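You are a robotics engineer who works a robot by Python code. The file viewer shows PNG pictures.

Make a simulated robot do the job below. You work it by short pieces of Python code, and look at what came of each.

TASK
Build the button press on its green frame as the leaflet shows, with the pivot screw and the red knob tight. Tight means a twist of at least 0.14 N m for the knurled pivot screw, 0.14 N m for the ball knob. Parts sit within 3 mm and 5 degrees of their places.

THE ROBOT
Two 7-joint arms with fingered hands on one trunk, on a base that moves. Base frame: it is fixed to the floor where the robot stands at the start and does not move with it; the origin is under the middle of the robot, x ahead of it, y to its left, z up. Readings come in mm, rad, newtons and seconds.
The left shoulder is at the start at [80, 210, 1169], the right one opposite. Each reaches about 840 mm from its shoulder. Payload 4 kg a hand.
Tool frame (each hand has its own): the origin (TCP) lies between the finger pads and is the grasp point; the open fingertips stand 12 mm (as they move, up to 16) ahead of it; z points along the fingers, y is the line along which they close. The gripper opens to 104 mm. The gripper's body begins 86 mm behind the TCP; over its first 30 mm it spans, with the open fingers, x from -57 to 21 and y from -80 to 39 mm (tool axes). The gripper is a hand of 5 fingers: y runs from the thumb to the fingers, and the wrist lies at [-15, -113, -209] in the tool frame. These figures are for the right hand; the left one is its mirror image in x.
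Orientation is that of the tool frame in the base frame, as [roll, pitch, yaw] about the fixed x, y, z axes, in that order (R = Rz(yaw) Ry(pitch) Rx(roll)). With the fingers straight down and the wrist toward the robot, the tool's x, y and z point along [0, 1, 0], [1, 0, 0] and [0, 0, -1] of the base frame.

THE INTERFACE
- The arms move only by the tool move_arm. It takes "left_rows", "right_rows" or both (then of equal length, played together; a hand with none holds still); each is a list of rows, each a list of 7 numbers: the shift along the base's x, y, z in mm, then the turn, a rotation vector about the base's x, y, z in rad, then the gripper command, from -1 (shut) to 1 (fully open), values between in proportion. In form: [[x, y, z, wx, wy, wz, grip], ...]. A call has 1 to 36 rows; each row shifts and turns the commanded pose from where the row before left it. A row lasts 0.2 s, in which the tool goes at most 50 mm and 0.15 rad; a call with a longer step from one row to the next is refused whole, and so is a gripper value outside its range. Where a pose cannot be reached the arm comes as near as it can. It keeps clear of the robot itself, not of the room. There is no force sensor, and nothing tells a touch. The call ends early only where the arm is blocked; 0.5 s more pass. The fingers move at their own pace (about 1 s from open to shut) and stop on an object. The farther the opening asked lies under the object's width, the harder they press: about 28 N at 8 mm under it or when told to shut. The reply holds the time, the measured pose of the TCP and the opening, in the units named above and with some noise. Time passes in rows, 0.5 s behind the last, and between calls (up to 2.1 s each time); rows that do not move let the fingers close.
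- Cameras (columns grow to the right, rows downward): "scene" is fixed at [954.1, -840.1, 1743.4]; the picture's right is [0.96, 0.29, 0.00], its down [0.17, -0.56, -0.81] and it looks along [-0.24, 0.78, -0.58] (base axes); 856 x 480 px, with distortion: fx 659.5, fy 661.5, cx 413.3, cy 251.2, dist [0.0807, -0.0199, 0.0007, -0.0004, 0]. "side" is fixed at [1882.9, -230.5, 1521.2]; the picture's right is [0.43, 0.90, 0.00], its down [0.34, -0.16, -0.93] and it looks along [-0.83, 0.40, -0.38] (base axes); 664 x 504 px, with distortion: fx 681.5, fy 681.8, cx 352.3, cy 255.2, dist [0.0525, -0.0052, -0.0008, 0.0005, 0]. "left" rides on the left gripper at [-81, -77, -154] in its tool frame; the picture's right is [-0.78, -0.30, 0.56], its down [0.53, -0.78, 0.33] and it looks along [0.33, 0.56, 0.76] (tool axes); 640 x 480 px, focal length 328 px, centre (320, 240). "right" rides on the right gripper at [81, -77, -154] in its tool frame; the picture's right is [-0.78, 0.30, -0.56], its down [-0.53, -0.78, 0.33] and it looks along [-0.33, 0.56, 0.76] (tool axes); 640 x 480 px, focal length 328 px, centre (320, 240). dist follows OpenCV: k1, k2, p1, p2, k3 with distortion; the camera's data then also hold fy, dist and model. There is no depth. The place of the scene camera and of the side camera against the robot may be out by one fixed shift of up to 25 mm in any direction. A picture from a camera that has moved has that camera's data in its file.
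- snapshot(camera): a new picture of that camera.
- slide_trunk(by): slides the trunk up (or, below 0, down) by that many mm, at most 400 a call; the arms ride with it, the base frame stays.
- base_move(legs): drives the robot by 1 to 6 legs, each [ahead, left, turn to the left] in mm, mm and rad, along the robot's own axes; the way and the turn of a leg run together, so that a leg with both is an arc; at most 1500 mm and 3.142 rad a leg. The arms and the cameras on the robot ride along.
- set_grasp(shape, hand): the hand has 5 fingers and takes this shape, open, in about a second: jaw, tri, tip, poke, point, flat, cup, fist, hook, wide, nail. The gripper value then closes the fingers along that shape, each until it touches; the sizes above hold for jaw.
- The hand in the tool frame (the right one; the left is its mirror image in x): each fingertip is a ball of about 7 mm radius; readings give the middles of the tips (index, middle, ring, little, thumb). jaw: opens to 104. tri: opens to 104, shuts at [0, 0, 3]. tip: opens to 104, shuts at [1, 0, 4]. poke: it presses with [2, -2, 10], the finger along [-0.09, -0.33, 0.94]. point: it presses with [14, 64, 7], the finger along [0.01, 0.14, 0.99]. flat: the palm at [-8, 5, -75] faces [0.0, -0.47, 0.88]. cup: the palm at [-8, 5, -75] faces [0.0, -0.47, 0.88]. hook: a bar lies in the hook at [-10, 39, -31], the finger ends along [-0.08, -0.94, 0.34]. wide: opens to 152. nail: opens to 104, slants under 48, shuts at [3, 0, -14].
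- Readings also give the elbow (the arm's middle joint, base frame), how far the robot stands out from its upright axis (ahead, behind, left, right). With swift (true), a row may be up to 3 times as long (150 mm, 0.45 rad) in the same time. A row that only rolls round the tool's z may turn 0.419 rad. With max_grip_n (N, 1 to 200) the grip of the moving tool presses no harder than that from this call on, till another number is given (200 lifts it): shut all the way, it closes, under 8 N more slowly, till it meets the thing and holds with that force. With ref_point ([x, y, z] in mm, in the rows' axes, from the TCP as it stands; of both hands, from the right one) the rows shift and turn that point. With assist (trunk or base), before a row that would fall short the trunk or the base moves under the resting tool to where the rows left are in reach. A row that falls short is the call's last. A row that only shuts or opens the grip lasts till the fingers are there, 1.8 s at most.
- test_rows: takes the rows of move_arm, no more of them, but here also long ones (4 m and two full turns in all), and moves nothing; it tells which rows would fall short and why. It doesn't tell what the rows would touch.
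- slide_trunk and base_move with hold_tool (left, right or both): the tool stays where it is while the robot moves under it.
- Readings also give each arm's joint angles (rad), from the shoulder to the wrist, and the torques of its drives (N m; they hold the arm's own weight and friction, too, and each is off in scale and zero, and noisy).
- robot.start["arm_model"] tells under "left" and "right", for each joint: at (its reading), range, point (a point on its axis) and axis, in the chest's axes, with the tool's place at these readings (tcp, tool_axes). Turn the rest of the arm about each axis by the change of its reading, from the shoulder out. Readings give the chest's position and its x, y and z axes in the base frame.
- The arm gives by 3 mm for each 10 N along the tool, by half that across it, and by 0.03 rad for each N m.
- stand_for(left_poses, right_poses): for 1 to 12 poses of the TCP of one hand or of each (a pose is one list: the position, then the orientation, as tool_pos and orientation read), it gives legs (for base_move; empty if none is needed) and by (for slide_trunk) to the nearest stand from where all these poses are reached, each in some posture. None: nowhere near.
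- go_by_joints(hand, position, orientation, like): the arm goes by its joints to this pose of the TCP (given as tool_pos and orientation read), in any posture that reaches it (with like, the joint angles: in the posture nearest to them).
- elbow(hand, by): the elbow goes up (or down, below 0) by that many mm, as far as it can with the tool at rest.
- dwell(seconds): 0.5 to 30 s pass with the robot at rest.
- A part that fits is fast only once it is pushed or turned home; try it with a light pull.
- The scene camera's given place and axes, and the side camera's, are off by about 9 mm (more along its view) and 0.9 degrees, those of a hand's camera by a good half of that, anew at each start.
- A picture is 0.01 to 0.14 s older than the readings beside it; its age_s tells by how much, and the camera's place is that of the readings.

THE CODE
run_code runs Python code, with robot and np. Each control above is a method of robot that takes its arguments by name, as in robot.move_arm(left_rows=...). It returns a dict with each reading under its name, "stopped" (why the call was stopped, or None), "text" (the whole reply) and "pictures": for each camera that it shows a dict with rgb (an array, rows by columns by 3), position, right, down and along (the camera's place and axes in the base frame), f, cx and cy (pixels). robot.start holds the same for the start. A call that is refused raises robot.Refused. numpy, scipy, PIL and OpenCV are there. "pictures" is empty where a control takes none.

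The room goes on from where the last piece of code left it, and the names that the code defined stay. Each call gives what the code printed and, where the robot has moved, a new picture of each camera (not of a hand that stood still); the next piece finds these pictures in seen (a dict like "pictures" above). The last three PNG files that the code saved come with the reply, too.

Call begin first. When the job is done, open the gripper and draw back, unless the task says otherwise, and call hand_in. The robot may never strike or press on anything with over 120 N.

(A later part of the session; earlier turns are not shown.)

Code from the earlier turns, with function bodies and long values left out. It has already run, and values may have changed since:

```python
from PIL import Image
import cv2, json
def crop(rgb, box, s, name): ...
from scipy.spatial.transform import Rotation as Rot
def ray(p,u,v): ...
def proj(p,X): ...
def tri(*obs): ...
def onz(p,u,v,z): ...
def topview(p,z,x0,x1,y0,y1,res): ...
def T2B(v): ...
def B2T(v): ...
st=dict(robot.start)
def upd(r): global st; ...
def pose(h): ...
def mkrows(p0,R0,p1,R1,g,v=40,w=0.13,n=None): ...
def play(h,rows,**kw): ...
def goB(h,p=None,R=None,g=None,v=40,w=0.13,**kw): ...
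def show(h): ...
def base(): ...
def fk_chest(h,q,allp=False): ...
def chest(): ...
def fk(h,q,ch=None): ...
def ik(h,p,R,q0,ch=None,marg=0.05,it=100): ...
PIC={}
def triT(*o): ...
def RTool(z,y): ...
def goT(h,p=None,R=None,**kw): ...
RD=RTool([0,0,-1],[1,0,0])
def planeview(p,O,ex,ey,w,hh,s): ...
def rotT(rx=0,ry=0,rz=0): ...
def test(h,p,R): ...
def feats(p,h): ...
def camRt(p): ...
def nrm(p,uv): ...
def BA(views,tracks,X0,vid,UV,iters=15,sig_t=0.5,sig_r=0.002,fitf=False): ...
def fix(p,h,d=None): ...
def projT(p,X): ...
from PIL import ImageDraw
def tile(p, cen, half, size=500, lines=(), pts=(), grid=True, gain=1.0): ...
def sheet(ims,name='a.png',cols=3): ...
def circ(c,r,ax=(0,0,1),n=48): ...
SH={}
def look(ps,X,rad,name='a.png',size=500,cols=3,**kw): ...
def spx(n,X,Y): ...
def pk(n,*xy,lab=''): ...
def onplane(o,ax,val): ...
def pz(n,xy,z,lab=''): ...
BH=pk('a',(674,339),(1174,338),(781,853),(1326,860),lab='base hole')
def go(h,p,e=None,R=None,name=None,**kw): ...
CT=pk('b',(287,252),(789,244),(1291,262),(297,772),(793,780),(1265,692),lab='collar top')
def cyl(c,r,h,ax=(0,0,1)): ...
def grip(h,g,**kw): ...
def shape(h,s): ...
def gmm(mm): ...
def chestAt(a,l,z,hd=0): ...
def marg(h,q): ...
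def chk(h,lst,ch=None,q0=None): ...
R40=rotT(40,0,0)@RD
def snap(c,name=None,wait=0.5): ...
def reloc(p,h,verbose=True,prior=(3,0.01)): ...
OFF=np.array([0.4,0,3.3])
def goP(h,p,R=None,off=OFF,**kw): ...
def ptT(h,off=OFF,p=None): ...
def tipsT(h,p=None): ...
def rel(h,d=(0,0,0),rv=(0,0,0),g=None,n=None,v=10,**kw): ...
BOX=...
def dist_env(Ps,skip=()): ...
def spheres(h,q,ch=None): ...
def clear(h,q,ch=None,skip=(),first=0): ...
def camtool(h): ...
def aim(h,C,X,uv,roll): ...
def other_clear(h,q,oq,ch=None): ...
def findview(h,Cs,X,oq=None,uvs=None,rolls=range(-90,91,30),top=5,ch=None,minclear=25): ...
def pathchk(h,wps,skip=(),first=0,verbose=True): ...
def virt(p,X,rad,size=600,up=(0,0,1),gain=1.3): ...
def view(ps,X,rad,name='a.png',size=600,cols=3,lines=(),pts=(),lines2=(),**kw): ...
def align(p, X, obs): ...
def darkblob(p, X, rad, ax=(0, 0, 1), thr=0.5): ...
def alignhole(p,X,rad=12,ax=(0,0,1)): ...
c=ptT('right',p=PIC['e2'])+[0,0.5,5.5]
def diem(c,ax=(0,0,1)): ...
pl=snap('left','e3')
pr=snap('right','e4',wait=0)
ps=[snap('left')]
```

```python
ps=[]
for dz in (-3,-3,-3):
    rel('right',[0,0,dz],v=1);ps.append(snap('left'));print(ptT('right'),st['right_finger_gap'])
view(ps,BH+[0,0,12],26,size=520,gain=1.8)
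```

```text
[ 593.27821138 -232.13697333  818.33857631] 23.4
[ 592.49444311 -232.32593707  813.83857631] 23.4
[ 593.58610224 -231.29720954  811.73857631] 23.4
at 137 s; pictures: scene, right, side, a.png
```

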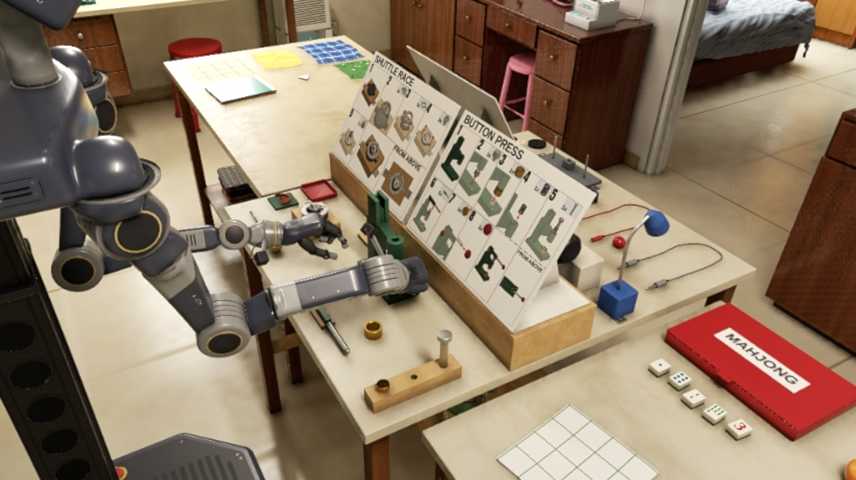

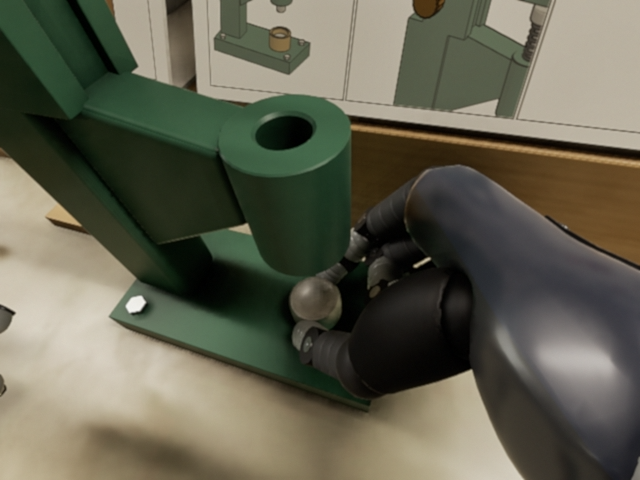

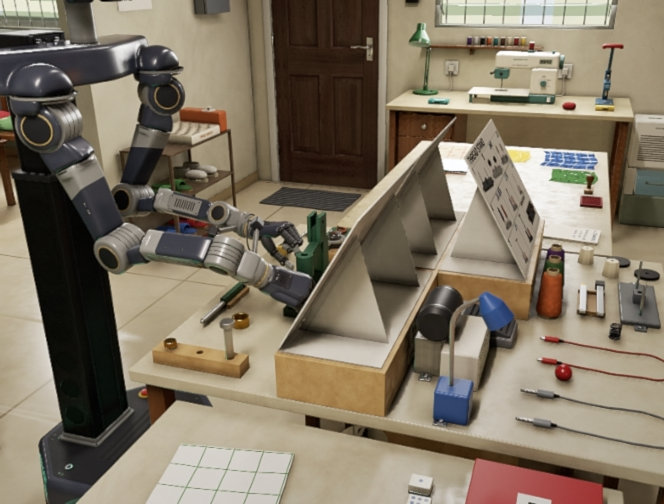

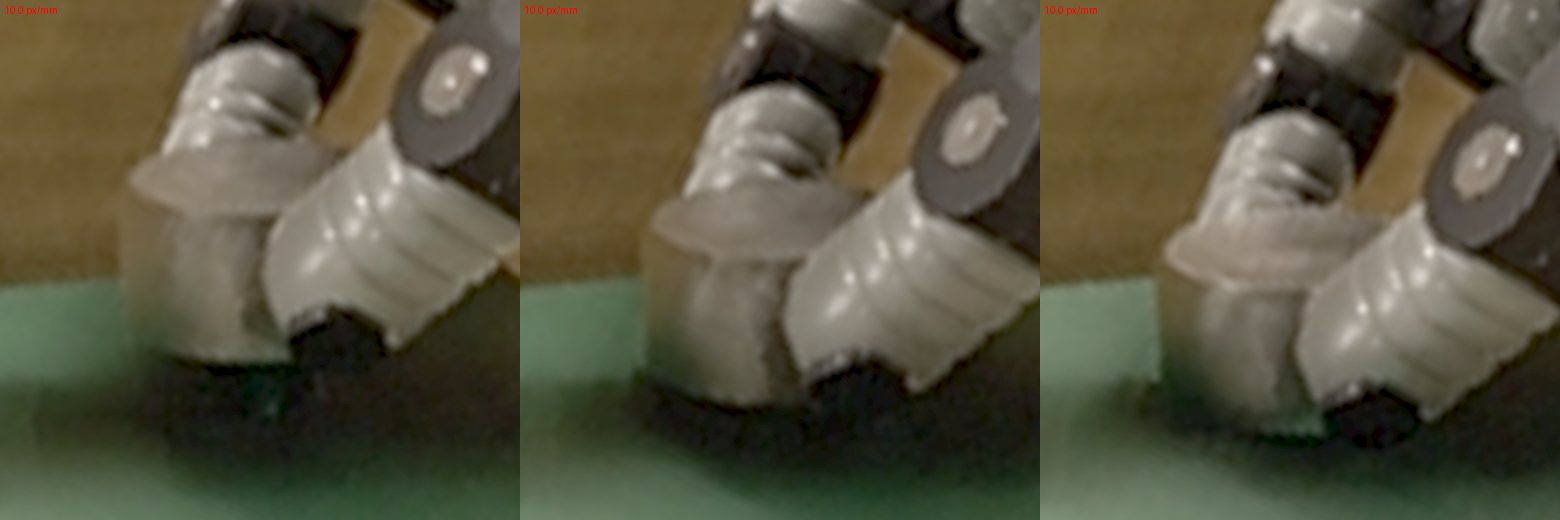

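```python
rel('right',[0,0,-1],v=1);print(ptT('right'))
grip('right',gmm(50))
rel('right',[0,-15,12],v=6);rel('right',[0,-55,30],v=15)
pl=snap('left');pr=snap('right',wait=0)
view([pl,pr],BH+[0,0,10],26,size=520,gain=1.6,lines=cyl(BH+[0,0,15],14,15))
pathchk('right',[([481,-350,850],R40),([481,-340,797],R40)],skip=('collar',))
goP('right',[481,-350,845],R40,v=20,g=gmm(56));p=snap('right','c1')
view([p,PIC['d3'],PIC['d1']],CT-[0,0,10],30,'b.png',size=520,lines=cyl(CT+[0,0,1],18.3,21.5)+[circ(CT+[0,0,1],14.4)])
```

```text
[ 593.65887952 -231.22862771  811.83857631]
path [ 481 -350  850] clear (34.9, 'leaflet') other 148 ik 0.0 [-0.    0.23  0.54  1.64  0.74 -1.51 -0.23]
path [ 481 -340  797] clear (1.7, 'table') other 196 ik 0.0 [-0.03  0.16  0.54  1.52  0.78 -1.35 -0.33]
at 145 s; pictures: scene, right, side, a.png, b.png
```

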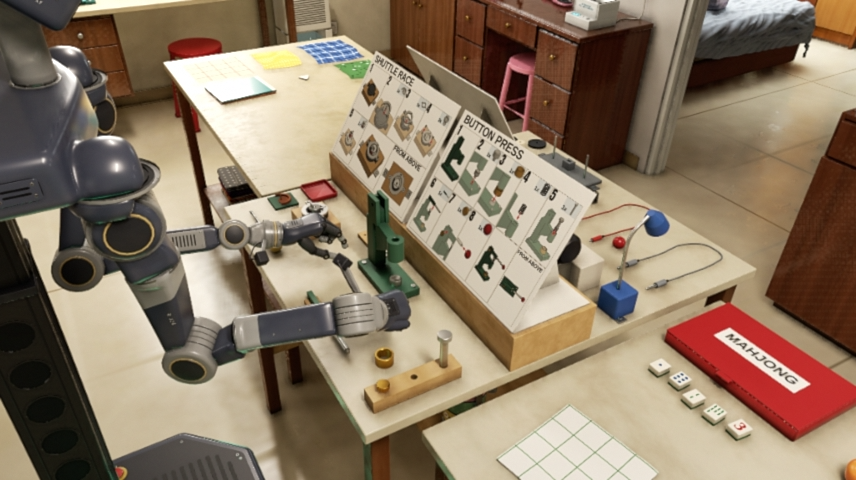

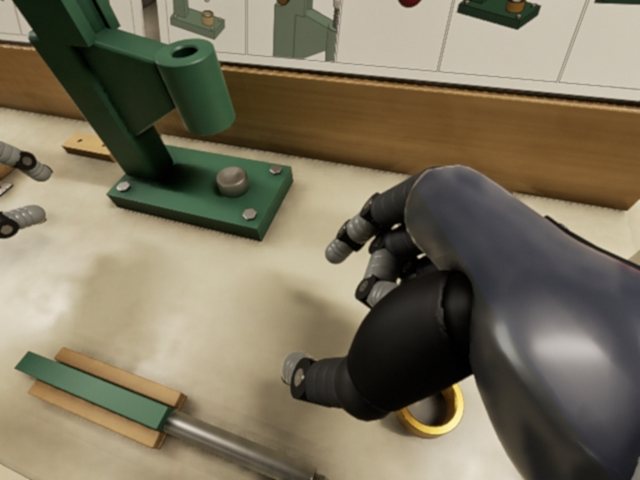

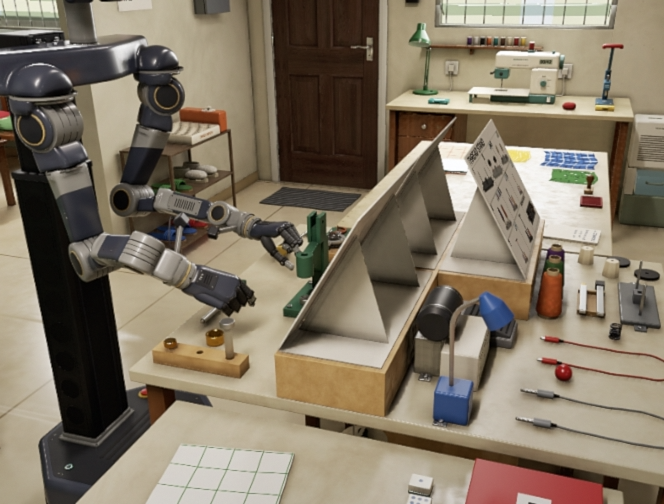

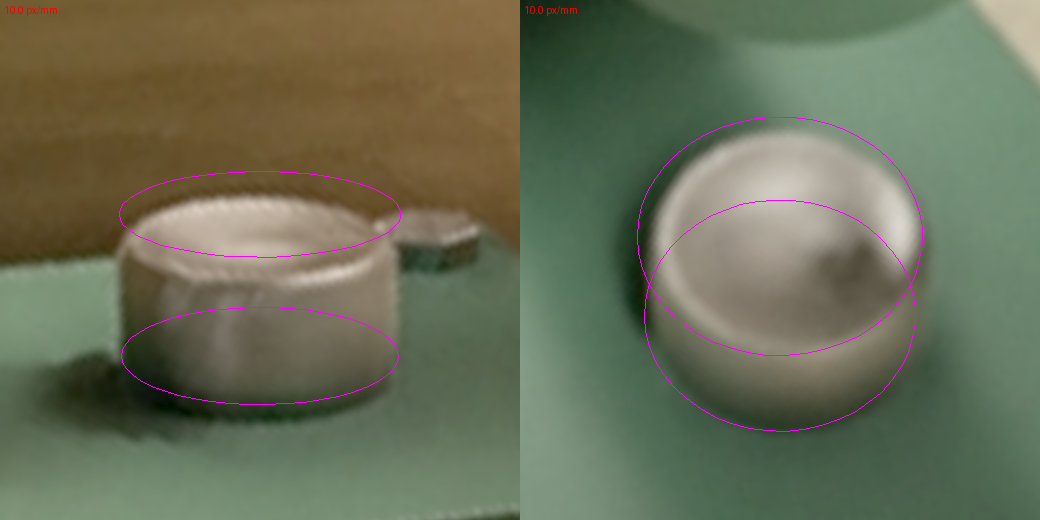

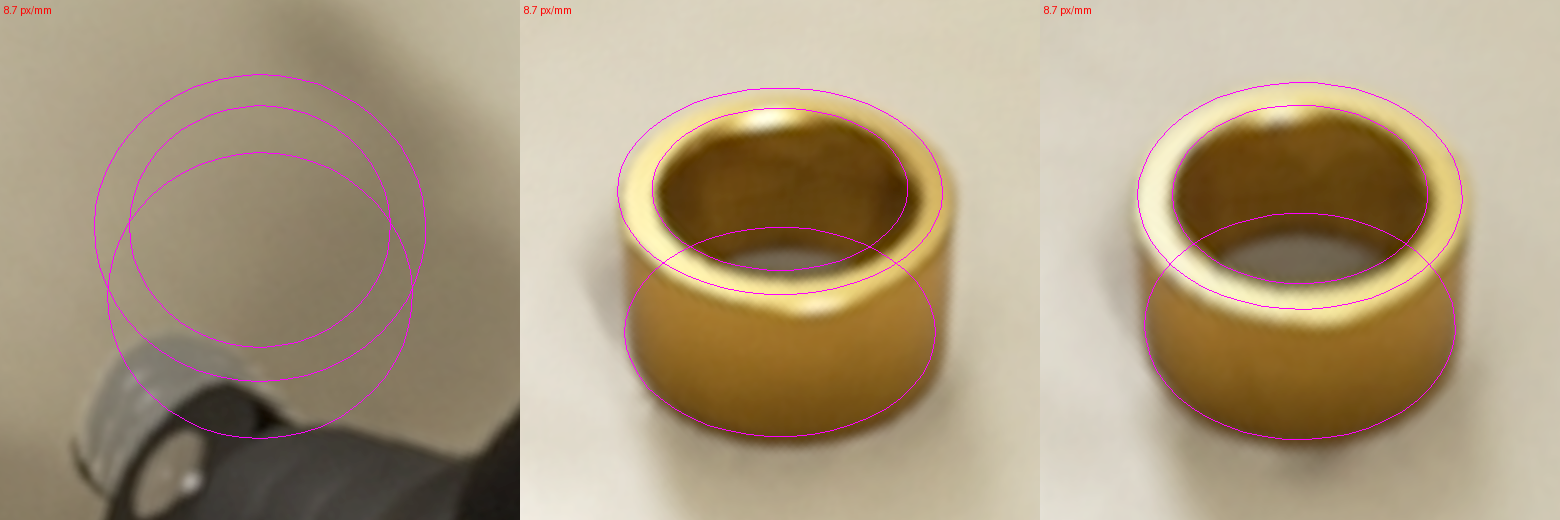

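```python
go('right',[460,-400,920],R=rotT(25,0,-20)@RD,v=20)
p=snap('right','c2');s=snap('scene',wait=0)
go('right',[470,-450,930],R=rotT(20,0,-20)@RD,v=20)
p2=snap('right','c3')
a=np.asarray(s['rgb']).astype(int);b=np.asarray(PIC['s1']['rgb']).astype(int)
Image.fromarray(np.clip(np.abs(a-b)*3,0,255).astype(np.uint8)).save('b.png')
view([p,p2,PIC['c1']],[470,-420,795],50,size=520)
```

```text
at 148 s; pictures: scene, right, side, b.png, a.png
```

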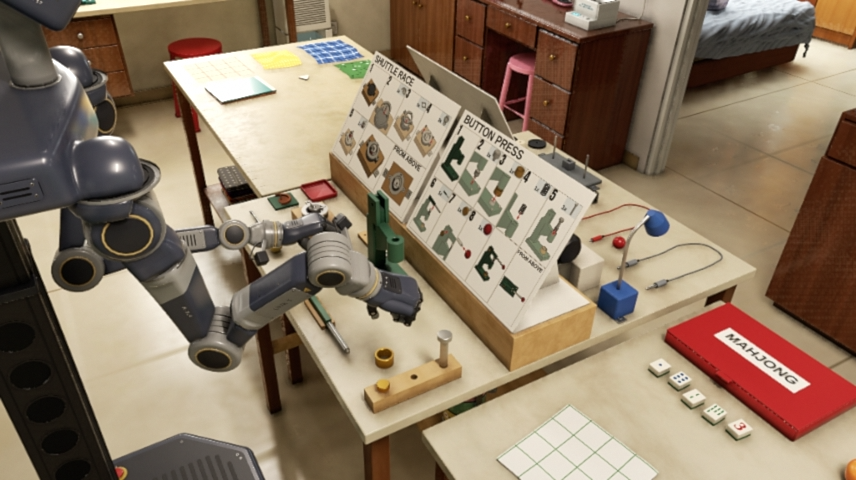

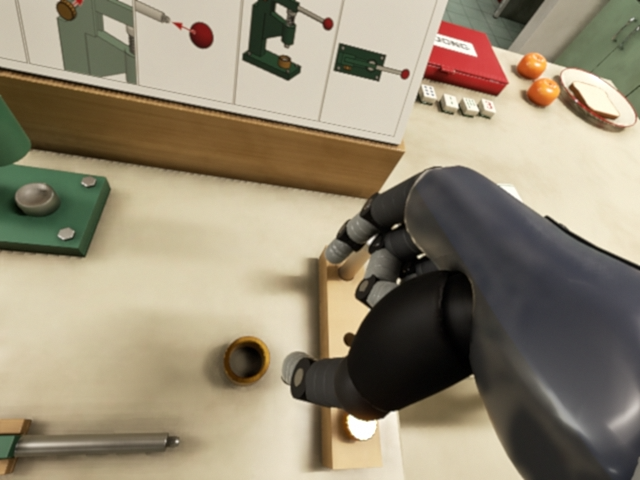

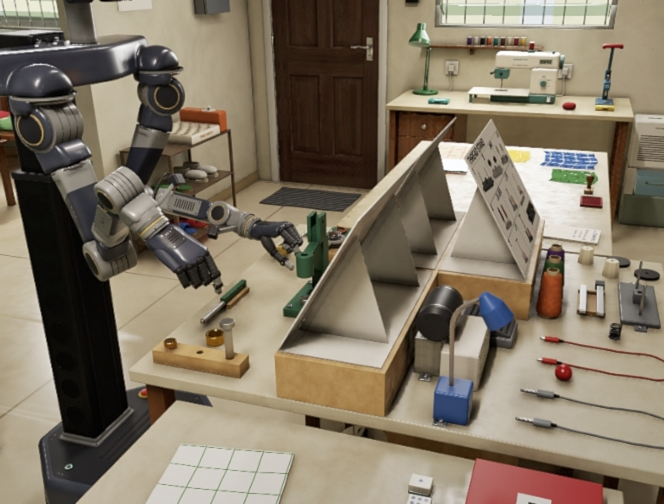

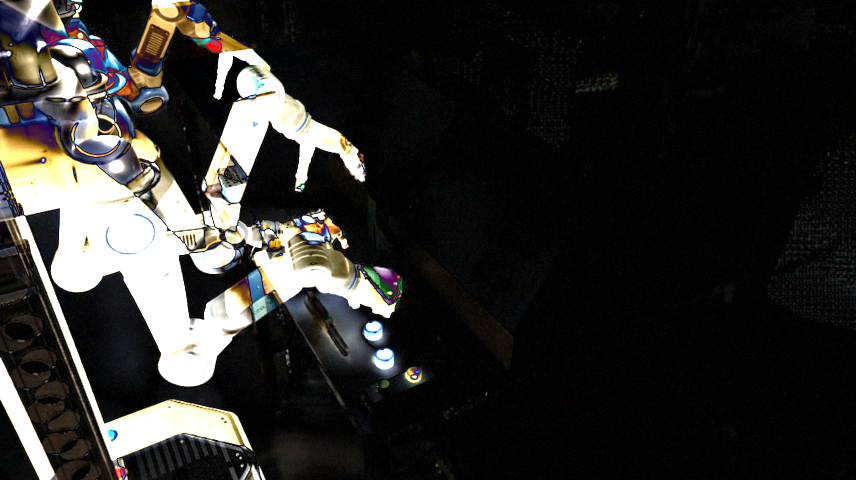

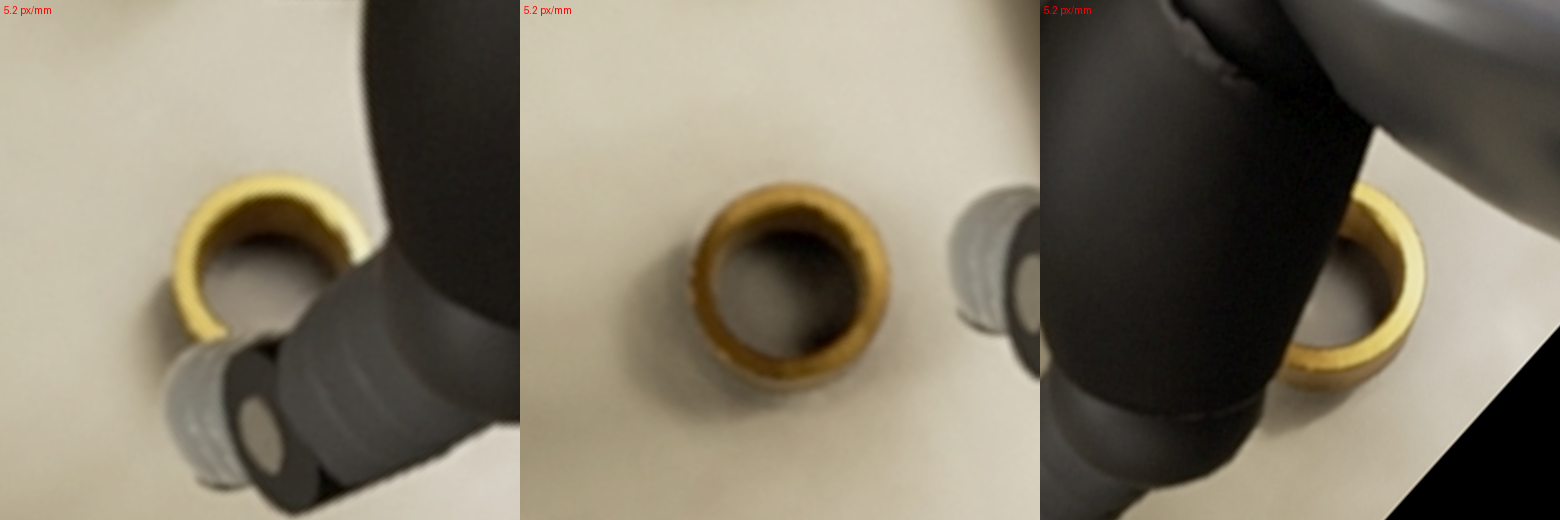

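```python
c1=pz('a',(790,280),801.5);c2=pz('a',(272,268),801.5)
CT=np.array([c1[0],c1[1],801.5]);BOX['collar']=(list(CT-[19,19,21]),list(CT+[19,19,1]))
for yaw in (0,-30,-45,-60,-75):
    R=rotT(40,0,yaw)@RD;q,e=ik('right',T2B([CT[0],CT[1],794])-R@OFF,R,st['right_joint angles']);print(yaw,round(e,3),q.round(2),clear('right',q,skip=('collar','table')),clear('right',q,skip=('collar',),first=3))
```

```text
[ 464.6 -420.5  801.5]
 [ 465.7 -419.6  801.5]
0 0.0 [ 0.17  0.29  0.65  1.41  0.74 -1.57 -0.54] (-15.0, 'block') (-15.0, 'block')
-30 0.0 [-0.08 -0.08  0.62  1.72  0.71 -1.    0.06] (-15.0, 'block') (-15.0, 'block')
-45 0.0 [-0.16 -0.22  0.49  1.82  0.38 -0.75  0.59] (-15.0, 'block') (-15.0, 'block')
-60 0.0 [-0.14 -0.26  0.29  1.86 -0.17 -0.73  1.26] (-7.7, 'block') (-7.7, 'block')
-75 0.0 [-0.18 -0.22  0.14  1.84 -0.6  -0.93  1.79] (10.4, 'block') (7.5, 'table')
at 148 s; pictures: none, as the robot has not moved
```

```python
RC=rotT(40,0,-78)@RD
w=[([CT[0],CT[1],900],RC),([CT[0],CT[1],825],RC)]
pathchk('right',w)
for p,R in w:goP('right',p,R,v=20,g=gmm(56))
p=snap('right','c4');show('right');print(ptT('right'))
def colm(c):return cyl(c,18.8,21)+[circ(c,14.8)]
view([p,PIC['c3']],CT-[0,0,8],40,size=650,lines=colm(CT))
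```

```text
path [ 465. -420.  900.] clear (52.0, 'ram') other 170 ik 0.0 [-0.37 -0.07  0.31  2.09 -0.55 -1.31  1.61]
path [ 465. -420.  825.] clear (8.2, 'collar') other 135 ik 0.0 [-0.38 -0.18  0.29  1.91 -0.61 -1.09  1.83]
right T pos [ 461.4 -422.1  826.8] z [ 0.624  0.135 -0.77 ] y [ 0.209 -0.978 -0.002] gap 54.1 q [-0.337, -0.197, 0.255, 1.937, -0.599, -1.089, 1.805]
[ 463.73158011 -421.57670827  824.51433428]
at 152 s; pictures: scene, right, side, a.png
```

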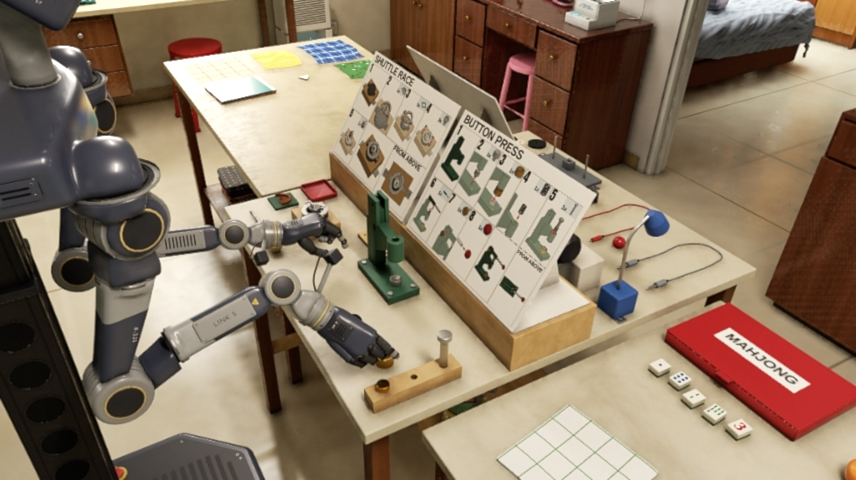

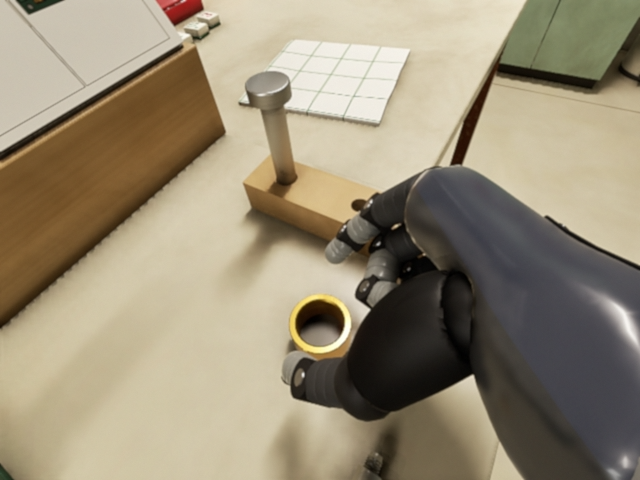

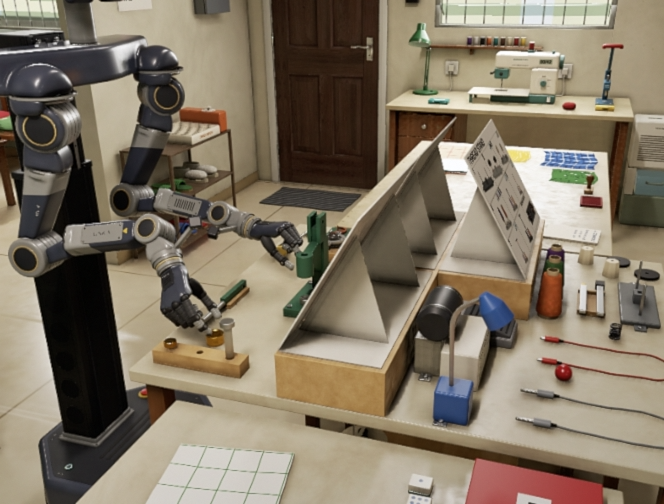

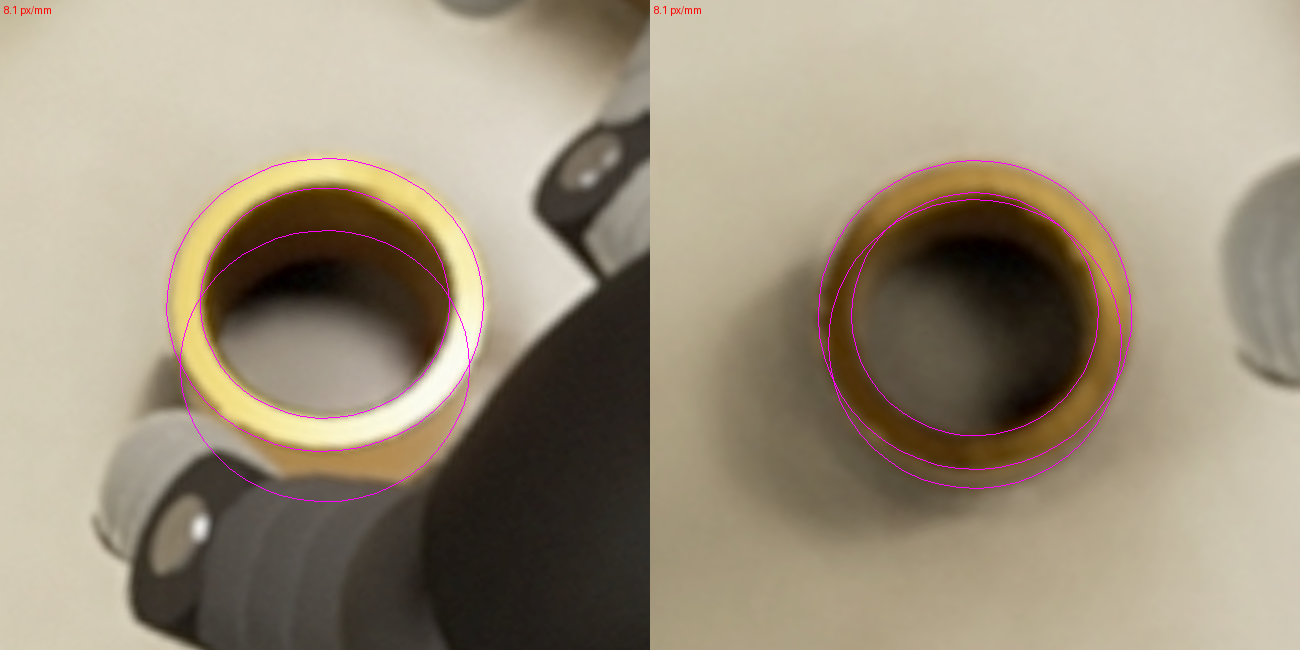

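```python
rel('right',[1,0.6,-30.5],v=6);p0=snap('right');print(ptT('right'))
grip('right',-1,max_grip_n=10);p1=snap('right','c5');print(st['right_finger_gap'],ptT('right'),tipsT('right')[[0,4]].round(1))
rel('right',[0,0,12],v=4);p2=snap('right','c6');print(st['right_finger_gap'],ptT('right'))
sheet([tile(q,(318,305),55,520) for q in (p0,p1,p2)])
```

```text
[ 463.11853903 -420.78035368  795.61433428]
32.8 [ 463.11853903 -420.78035368  795.61433428] [[ 467.8 -441.6  794.3]
 [ 457.3 -396.3  795.7]]
32.9 [ 464.14307112 -422.01337193  806.31433428]
at 158 s; pictures: scene, right, side, a.png
```

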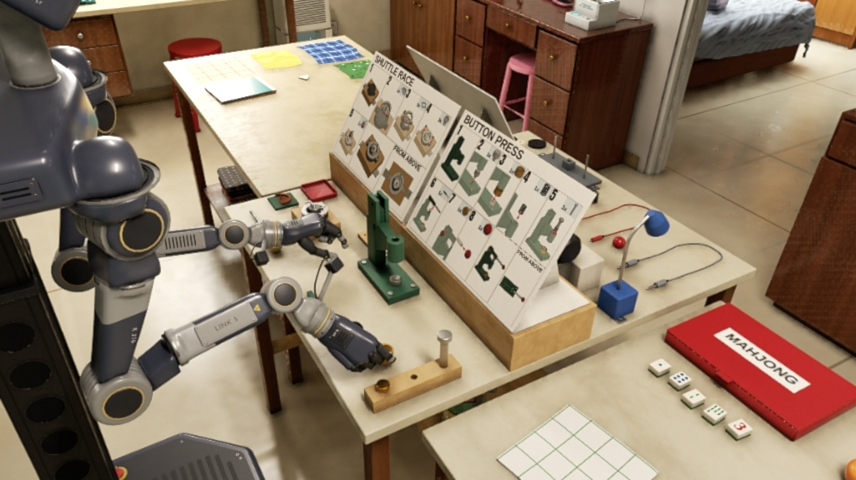

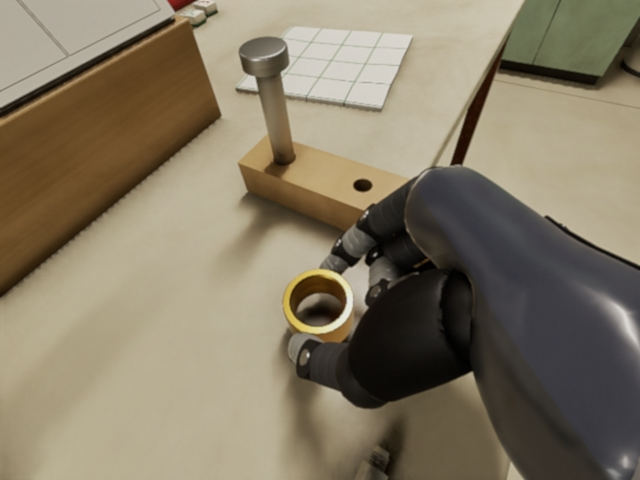

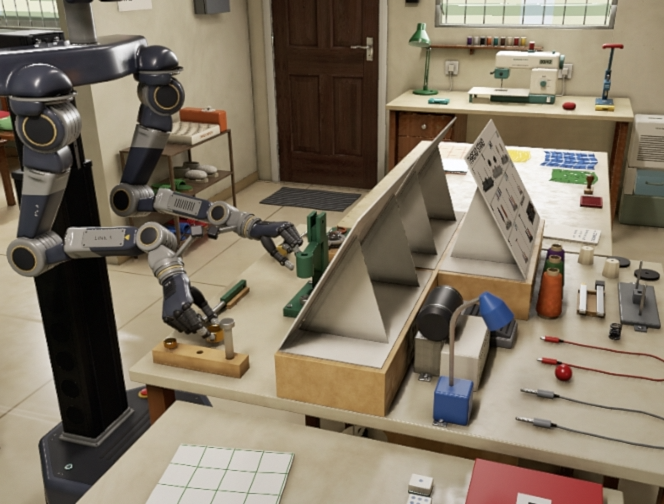

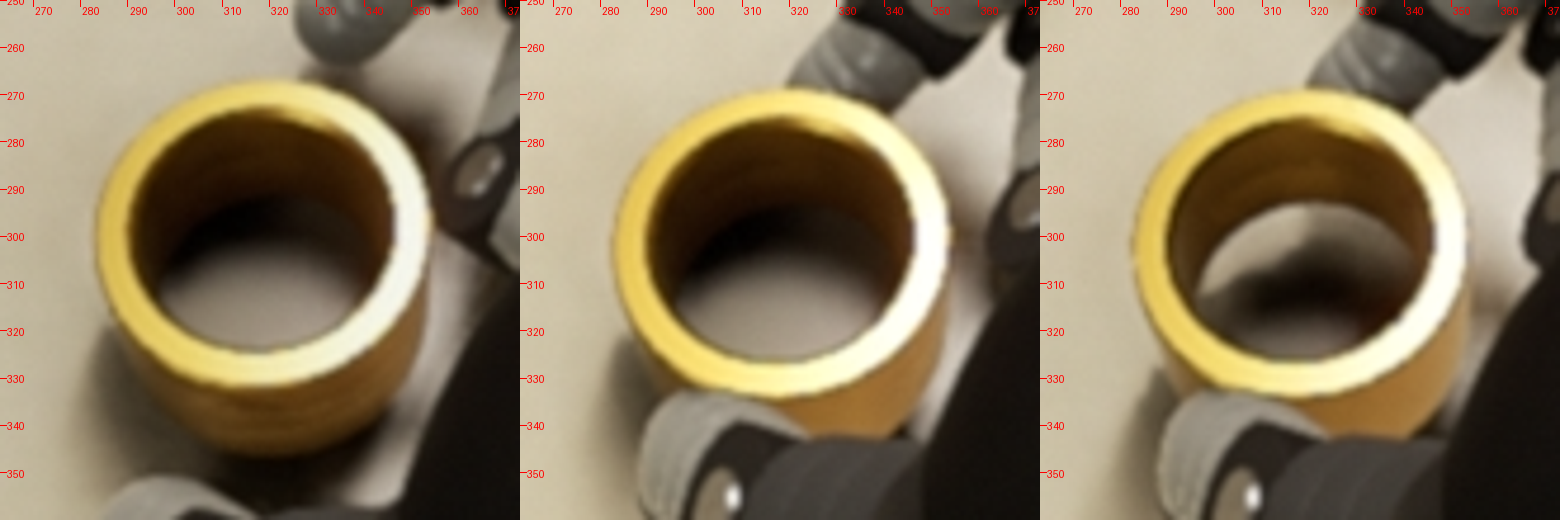

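```python
w=[([465,-420,865],RC),([520,-350,860],rotT(40,0,-40)@RD),([592,-285,838],R40)]
c=pathchk('right',w,skip=('collar',))
for p,R in w:goP('right',p,R,v=15,w=0.08)
pl=snap('left','f1');pr=snap('right','f2',wait=0);print(ptT('right'),st['right_finger_gap'])
cc=ptT('right')+[0,0,7]
view([pl,pr],[592,-258,825],55,size=750,lines=colm(cc),lines2=cyl(BH+[0,0,15],14,15)+[circ(BH+[0,0,15],12.8)])
```

```text
path [ 465 -420  865] clear (24.5, 'block') other 137 ik 0.0 [-0.33 -0.13  0.26  2.01 -0.58 -1.2   1.71]
path [ 520 -350  860] clear (48.3, 'block') other 155 ik 0.0 [-0.27  0.02  0.42  1.87  0.15 -0.99  0.76]
path [ 592 -285  838] clear (14.0, 'leaflet') other 146 ik 0.0 [-0.07  0.49  0.41  1.26  0.6  -1.25 -0.16]
[ 590.58803304 -285.11762053  838.1337083 ] 32.2
at 164 s; pictures: scene, right, side, a.png
```

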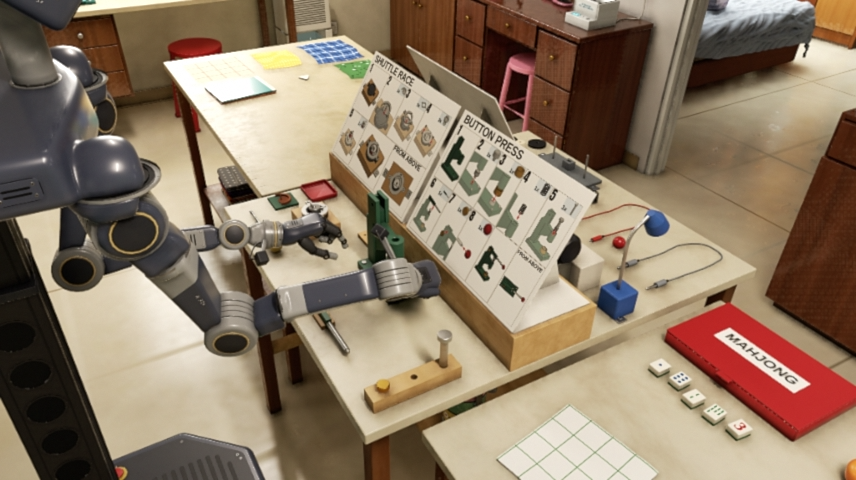

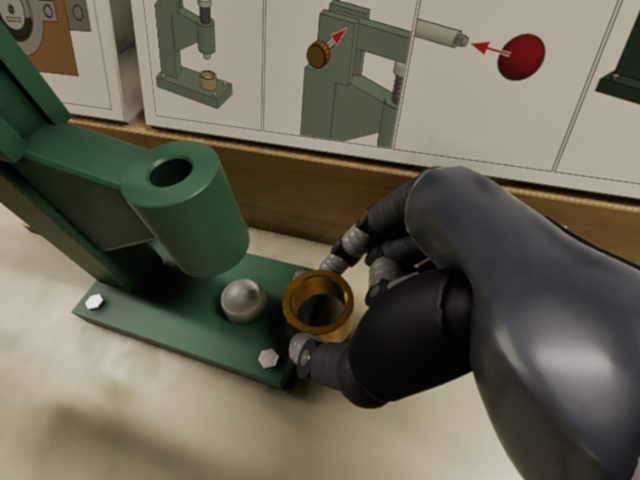

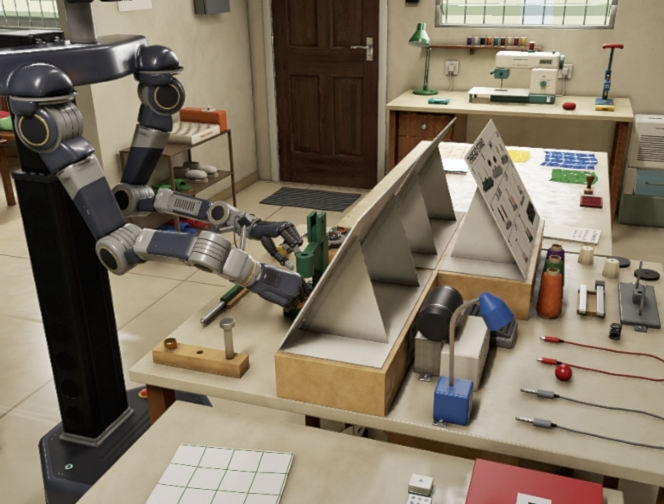

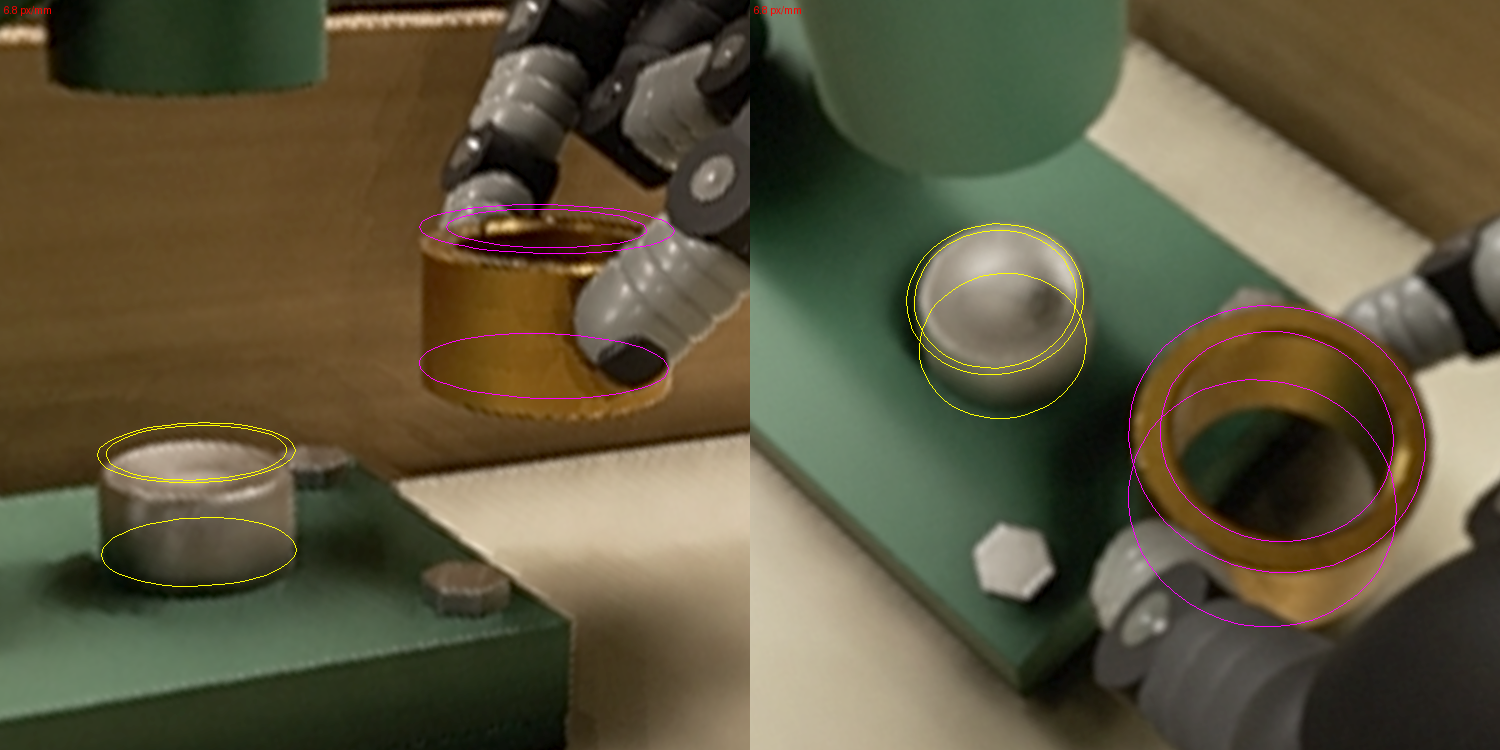

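```python
rel('right',[1.9,54.2,-2.5],v=8)
pl=snap('left','f3');pr=snap('right','f4',wait=0);print(ptT('right'),st['right_finger_gap'])
view([pl,pr],BH+[0,0,22],32,size=750,gain=1.6)
```

```text
[ 594.10113702 -231.104399    834.5337083 ] 32.1
at 167 s; pictures: scene, right, side, a.png
```

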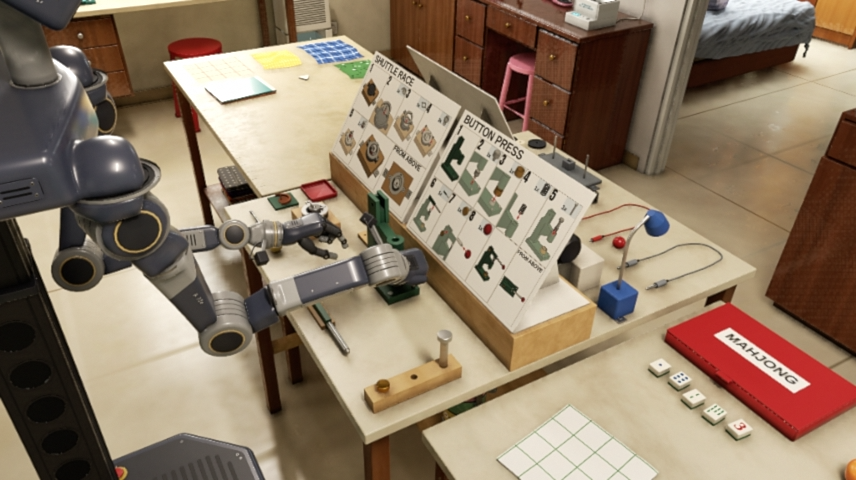

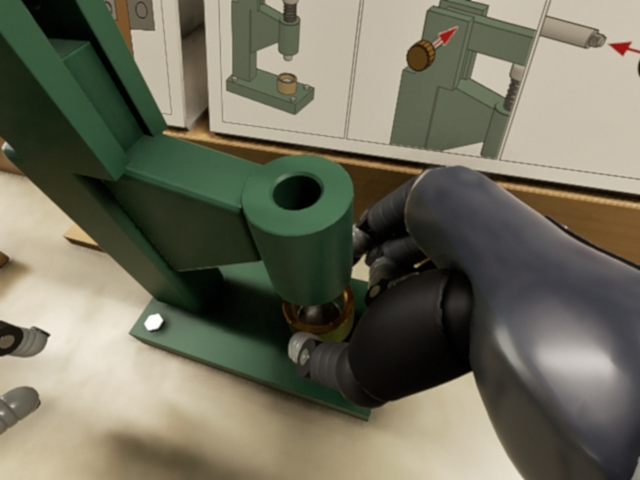

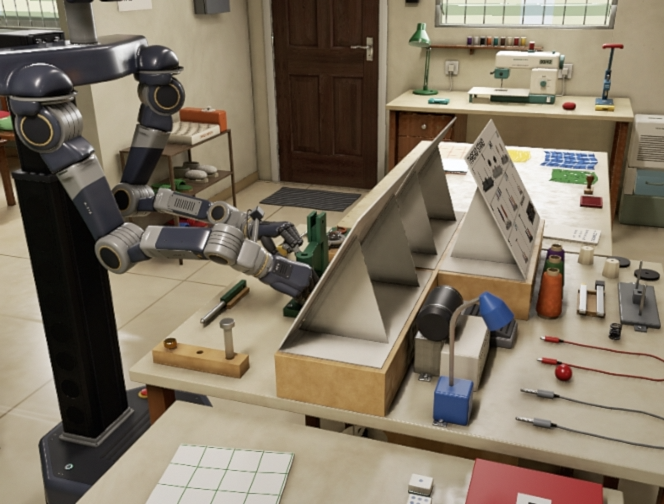

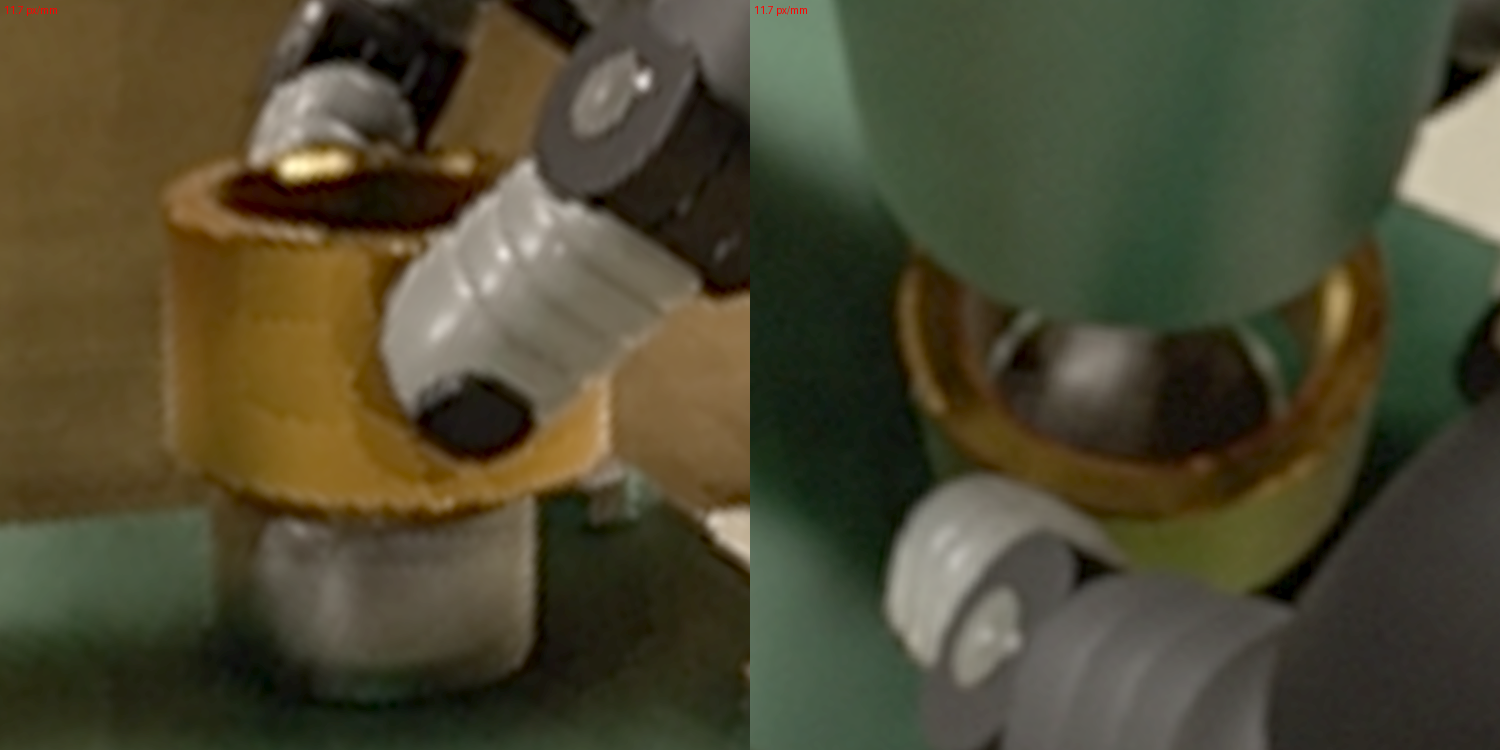

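```python
rel('right',[0.3,1.0,-1],v=1);ps=[snap('left')]
for dz in (-3,-4):
    rel('right',[0,0,dz],v=1);ps.append(snap('left'));print(ptT('right'),st['right_finger_gap'])
view(ps,BH+[0,0,18],30,size=520,gain=1.6)
```

```text
[ 592.84568678 -230.50120359  830.4337083 ] 32.1
[ 595.88280995 -230.66208512  826.9337083 ] 32.1
at 171 s; pictures: scene, right, side, a.png
```

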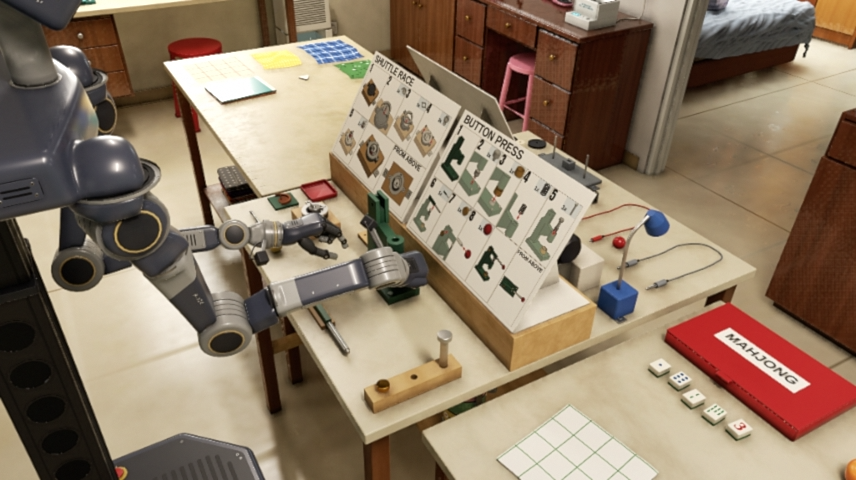

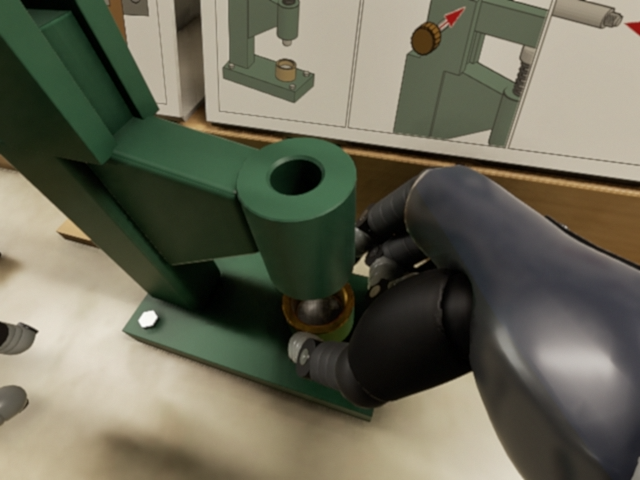

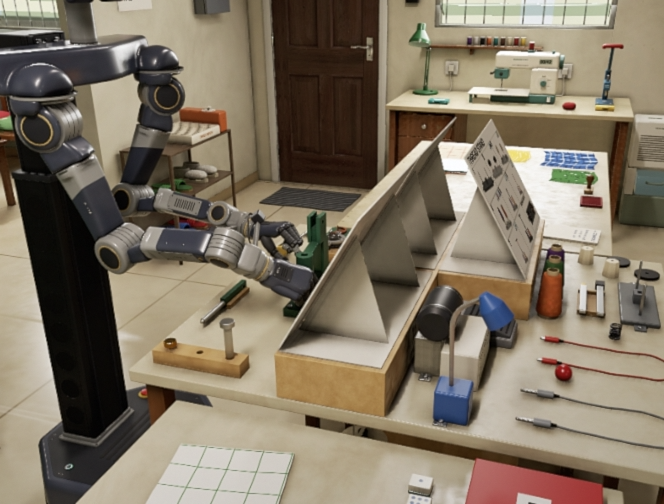

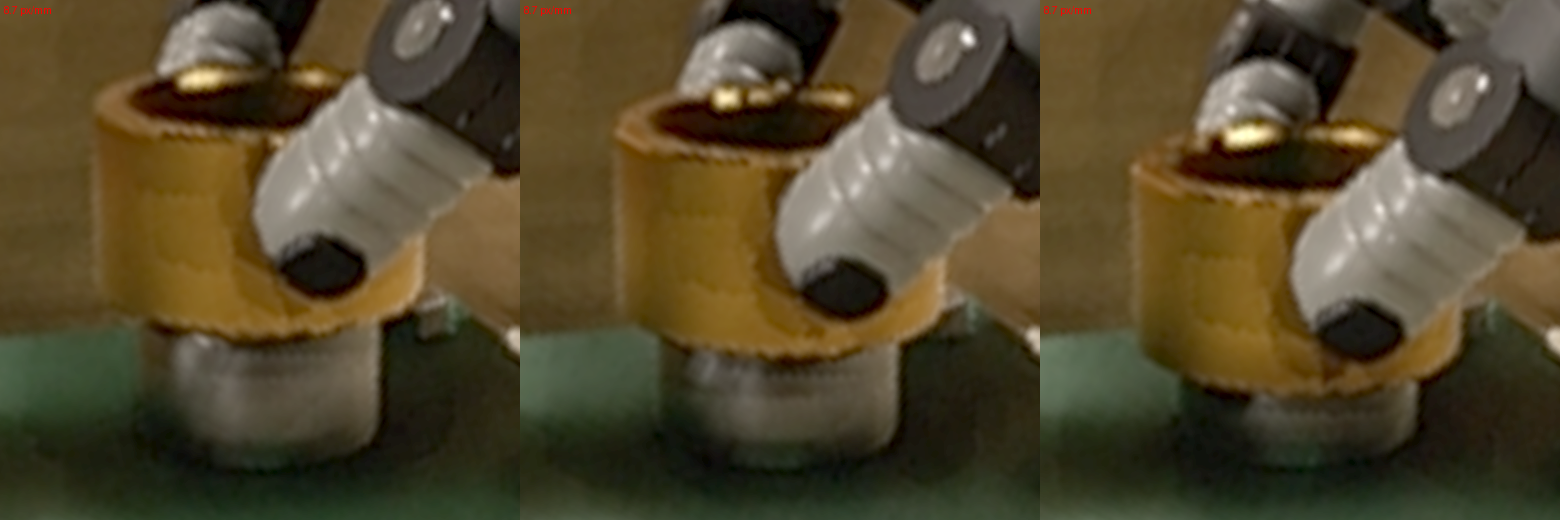

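```python
ps=[]
rel('right',[-0.4,0,-10.3],v=1.5);ps.append(snap('left'));print(ptT('right'))
grip('right',gmm(58));ps.append(snap('left'))
rel('right',[0,-15,12],v=6);rel('right',[0,-55,30],v=15)
ps.append(snap('left'));ps.append(snap('right',wait=0))
view(ps,BH+[0,0,14],30,size=400,cols=4,gain=1.6,lines=colm(BH+[0,0,21]))
```

```text
[ 594.81212802 -230.98401709  815.9337083 ]
at 179 s; pictures: scene, right, side, a.png
```

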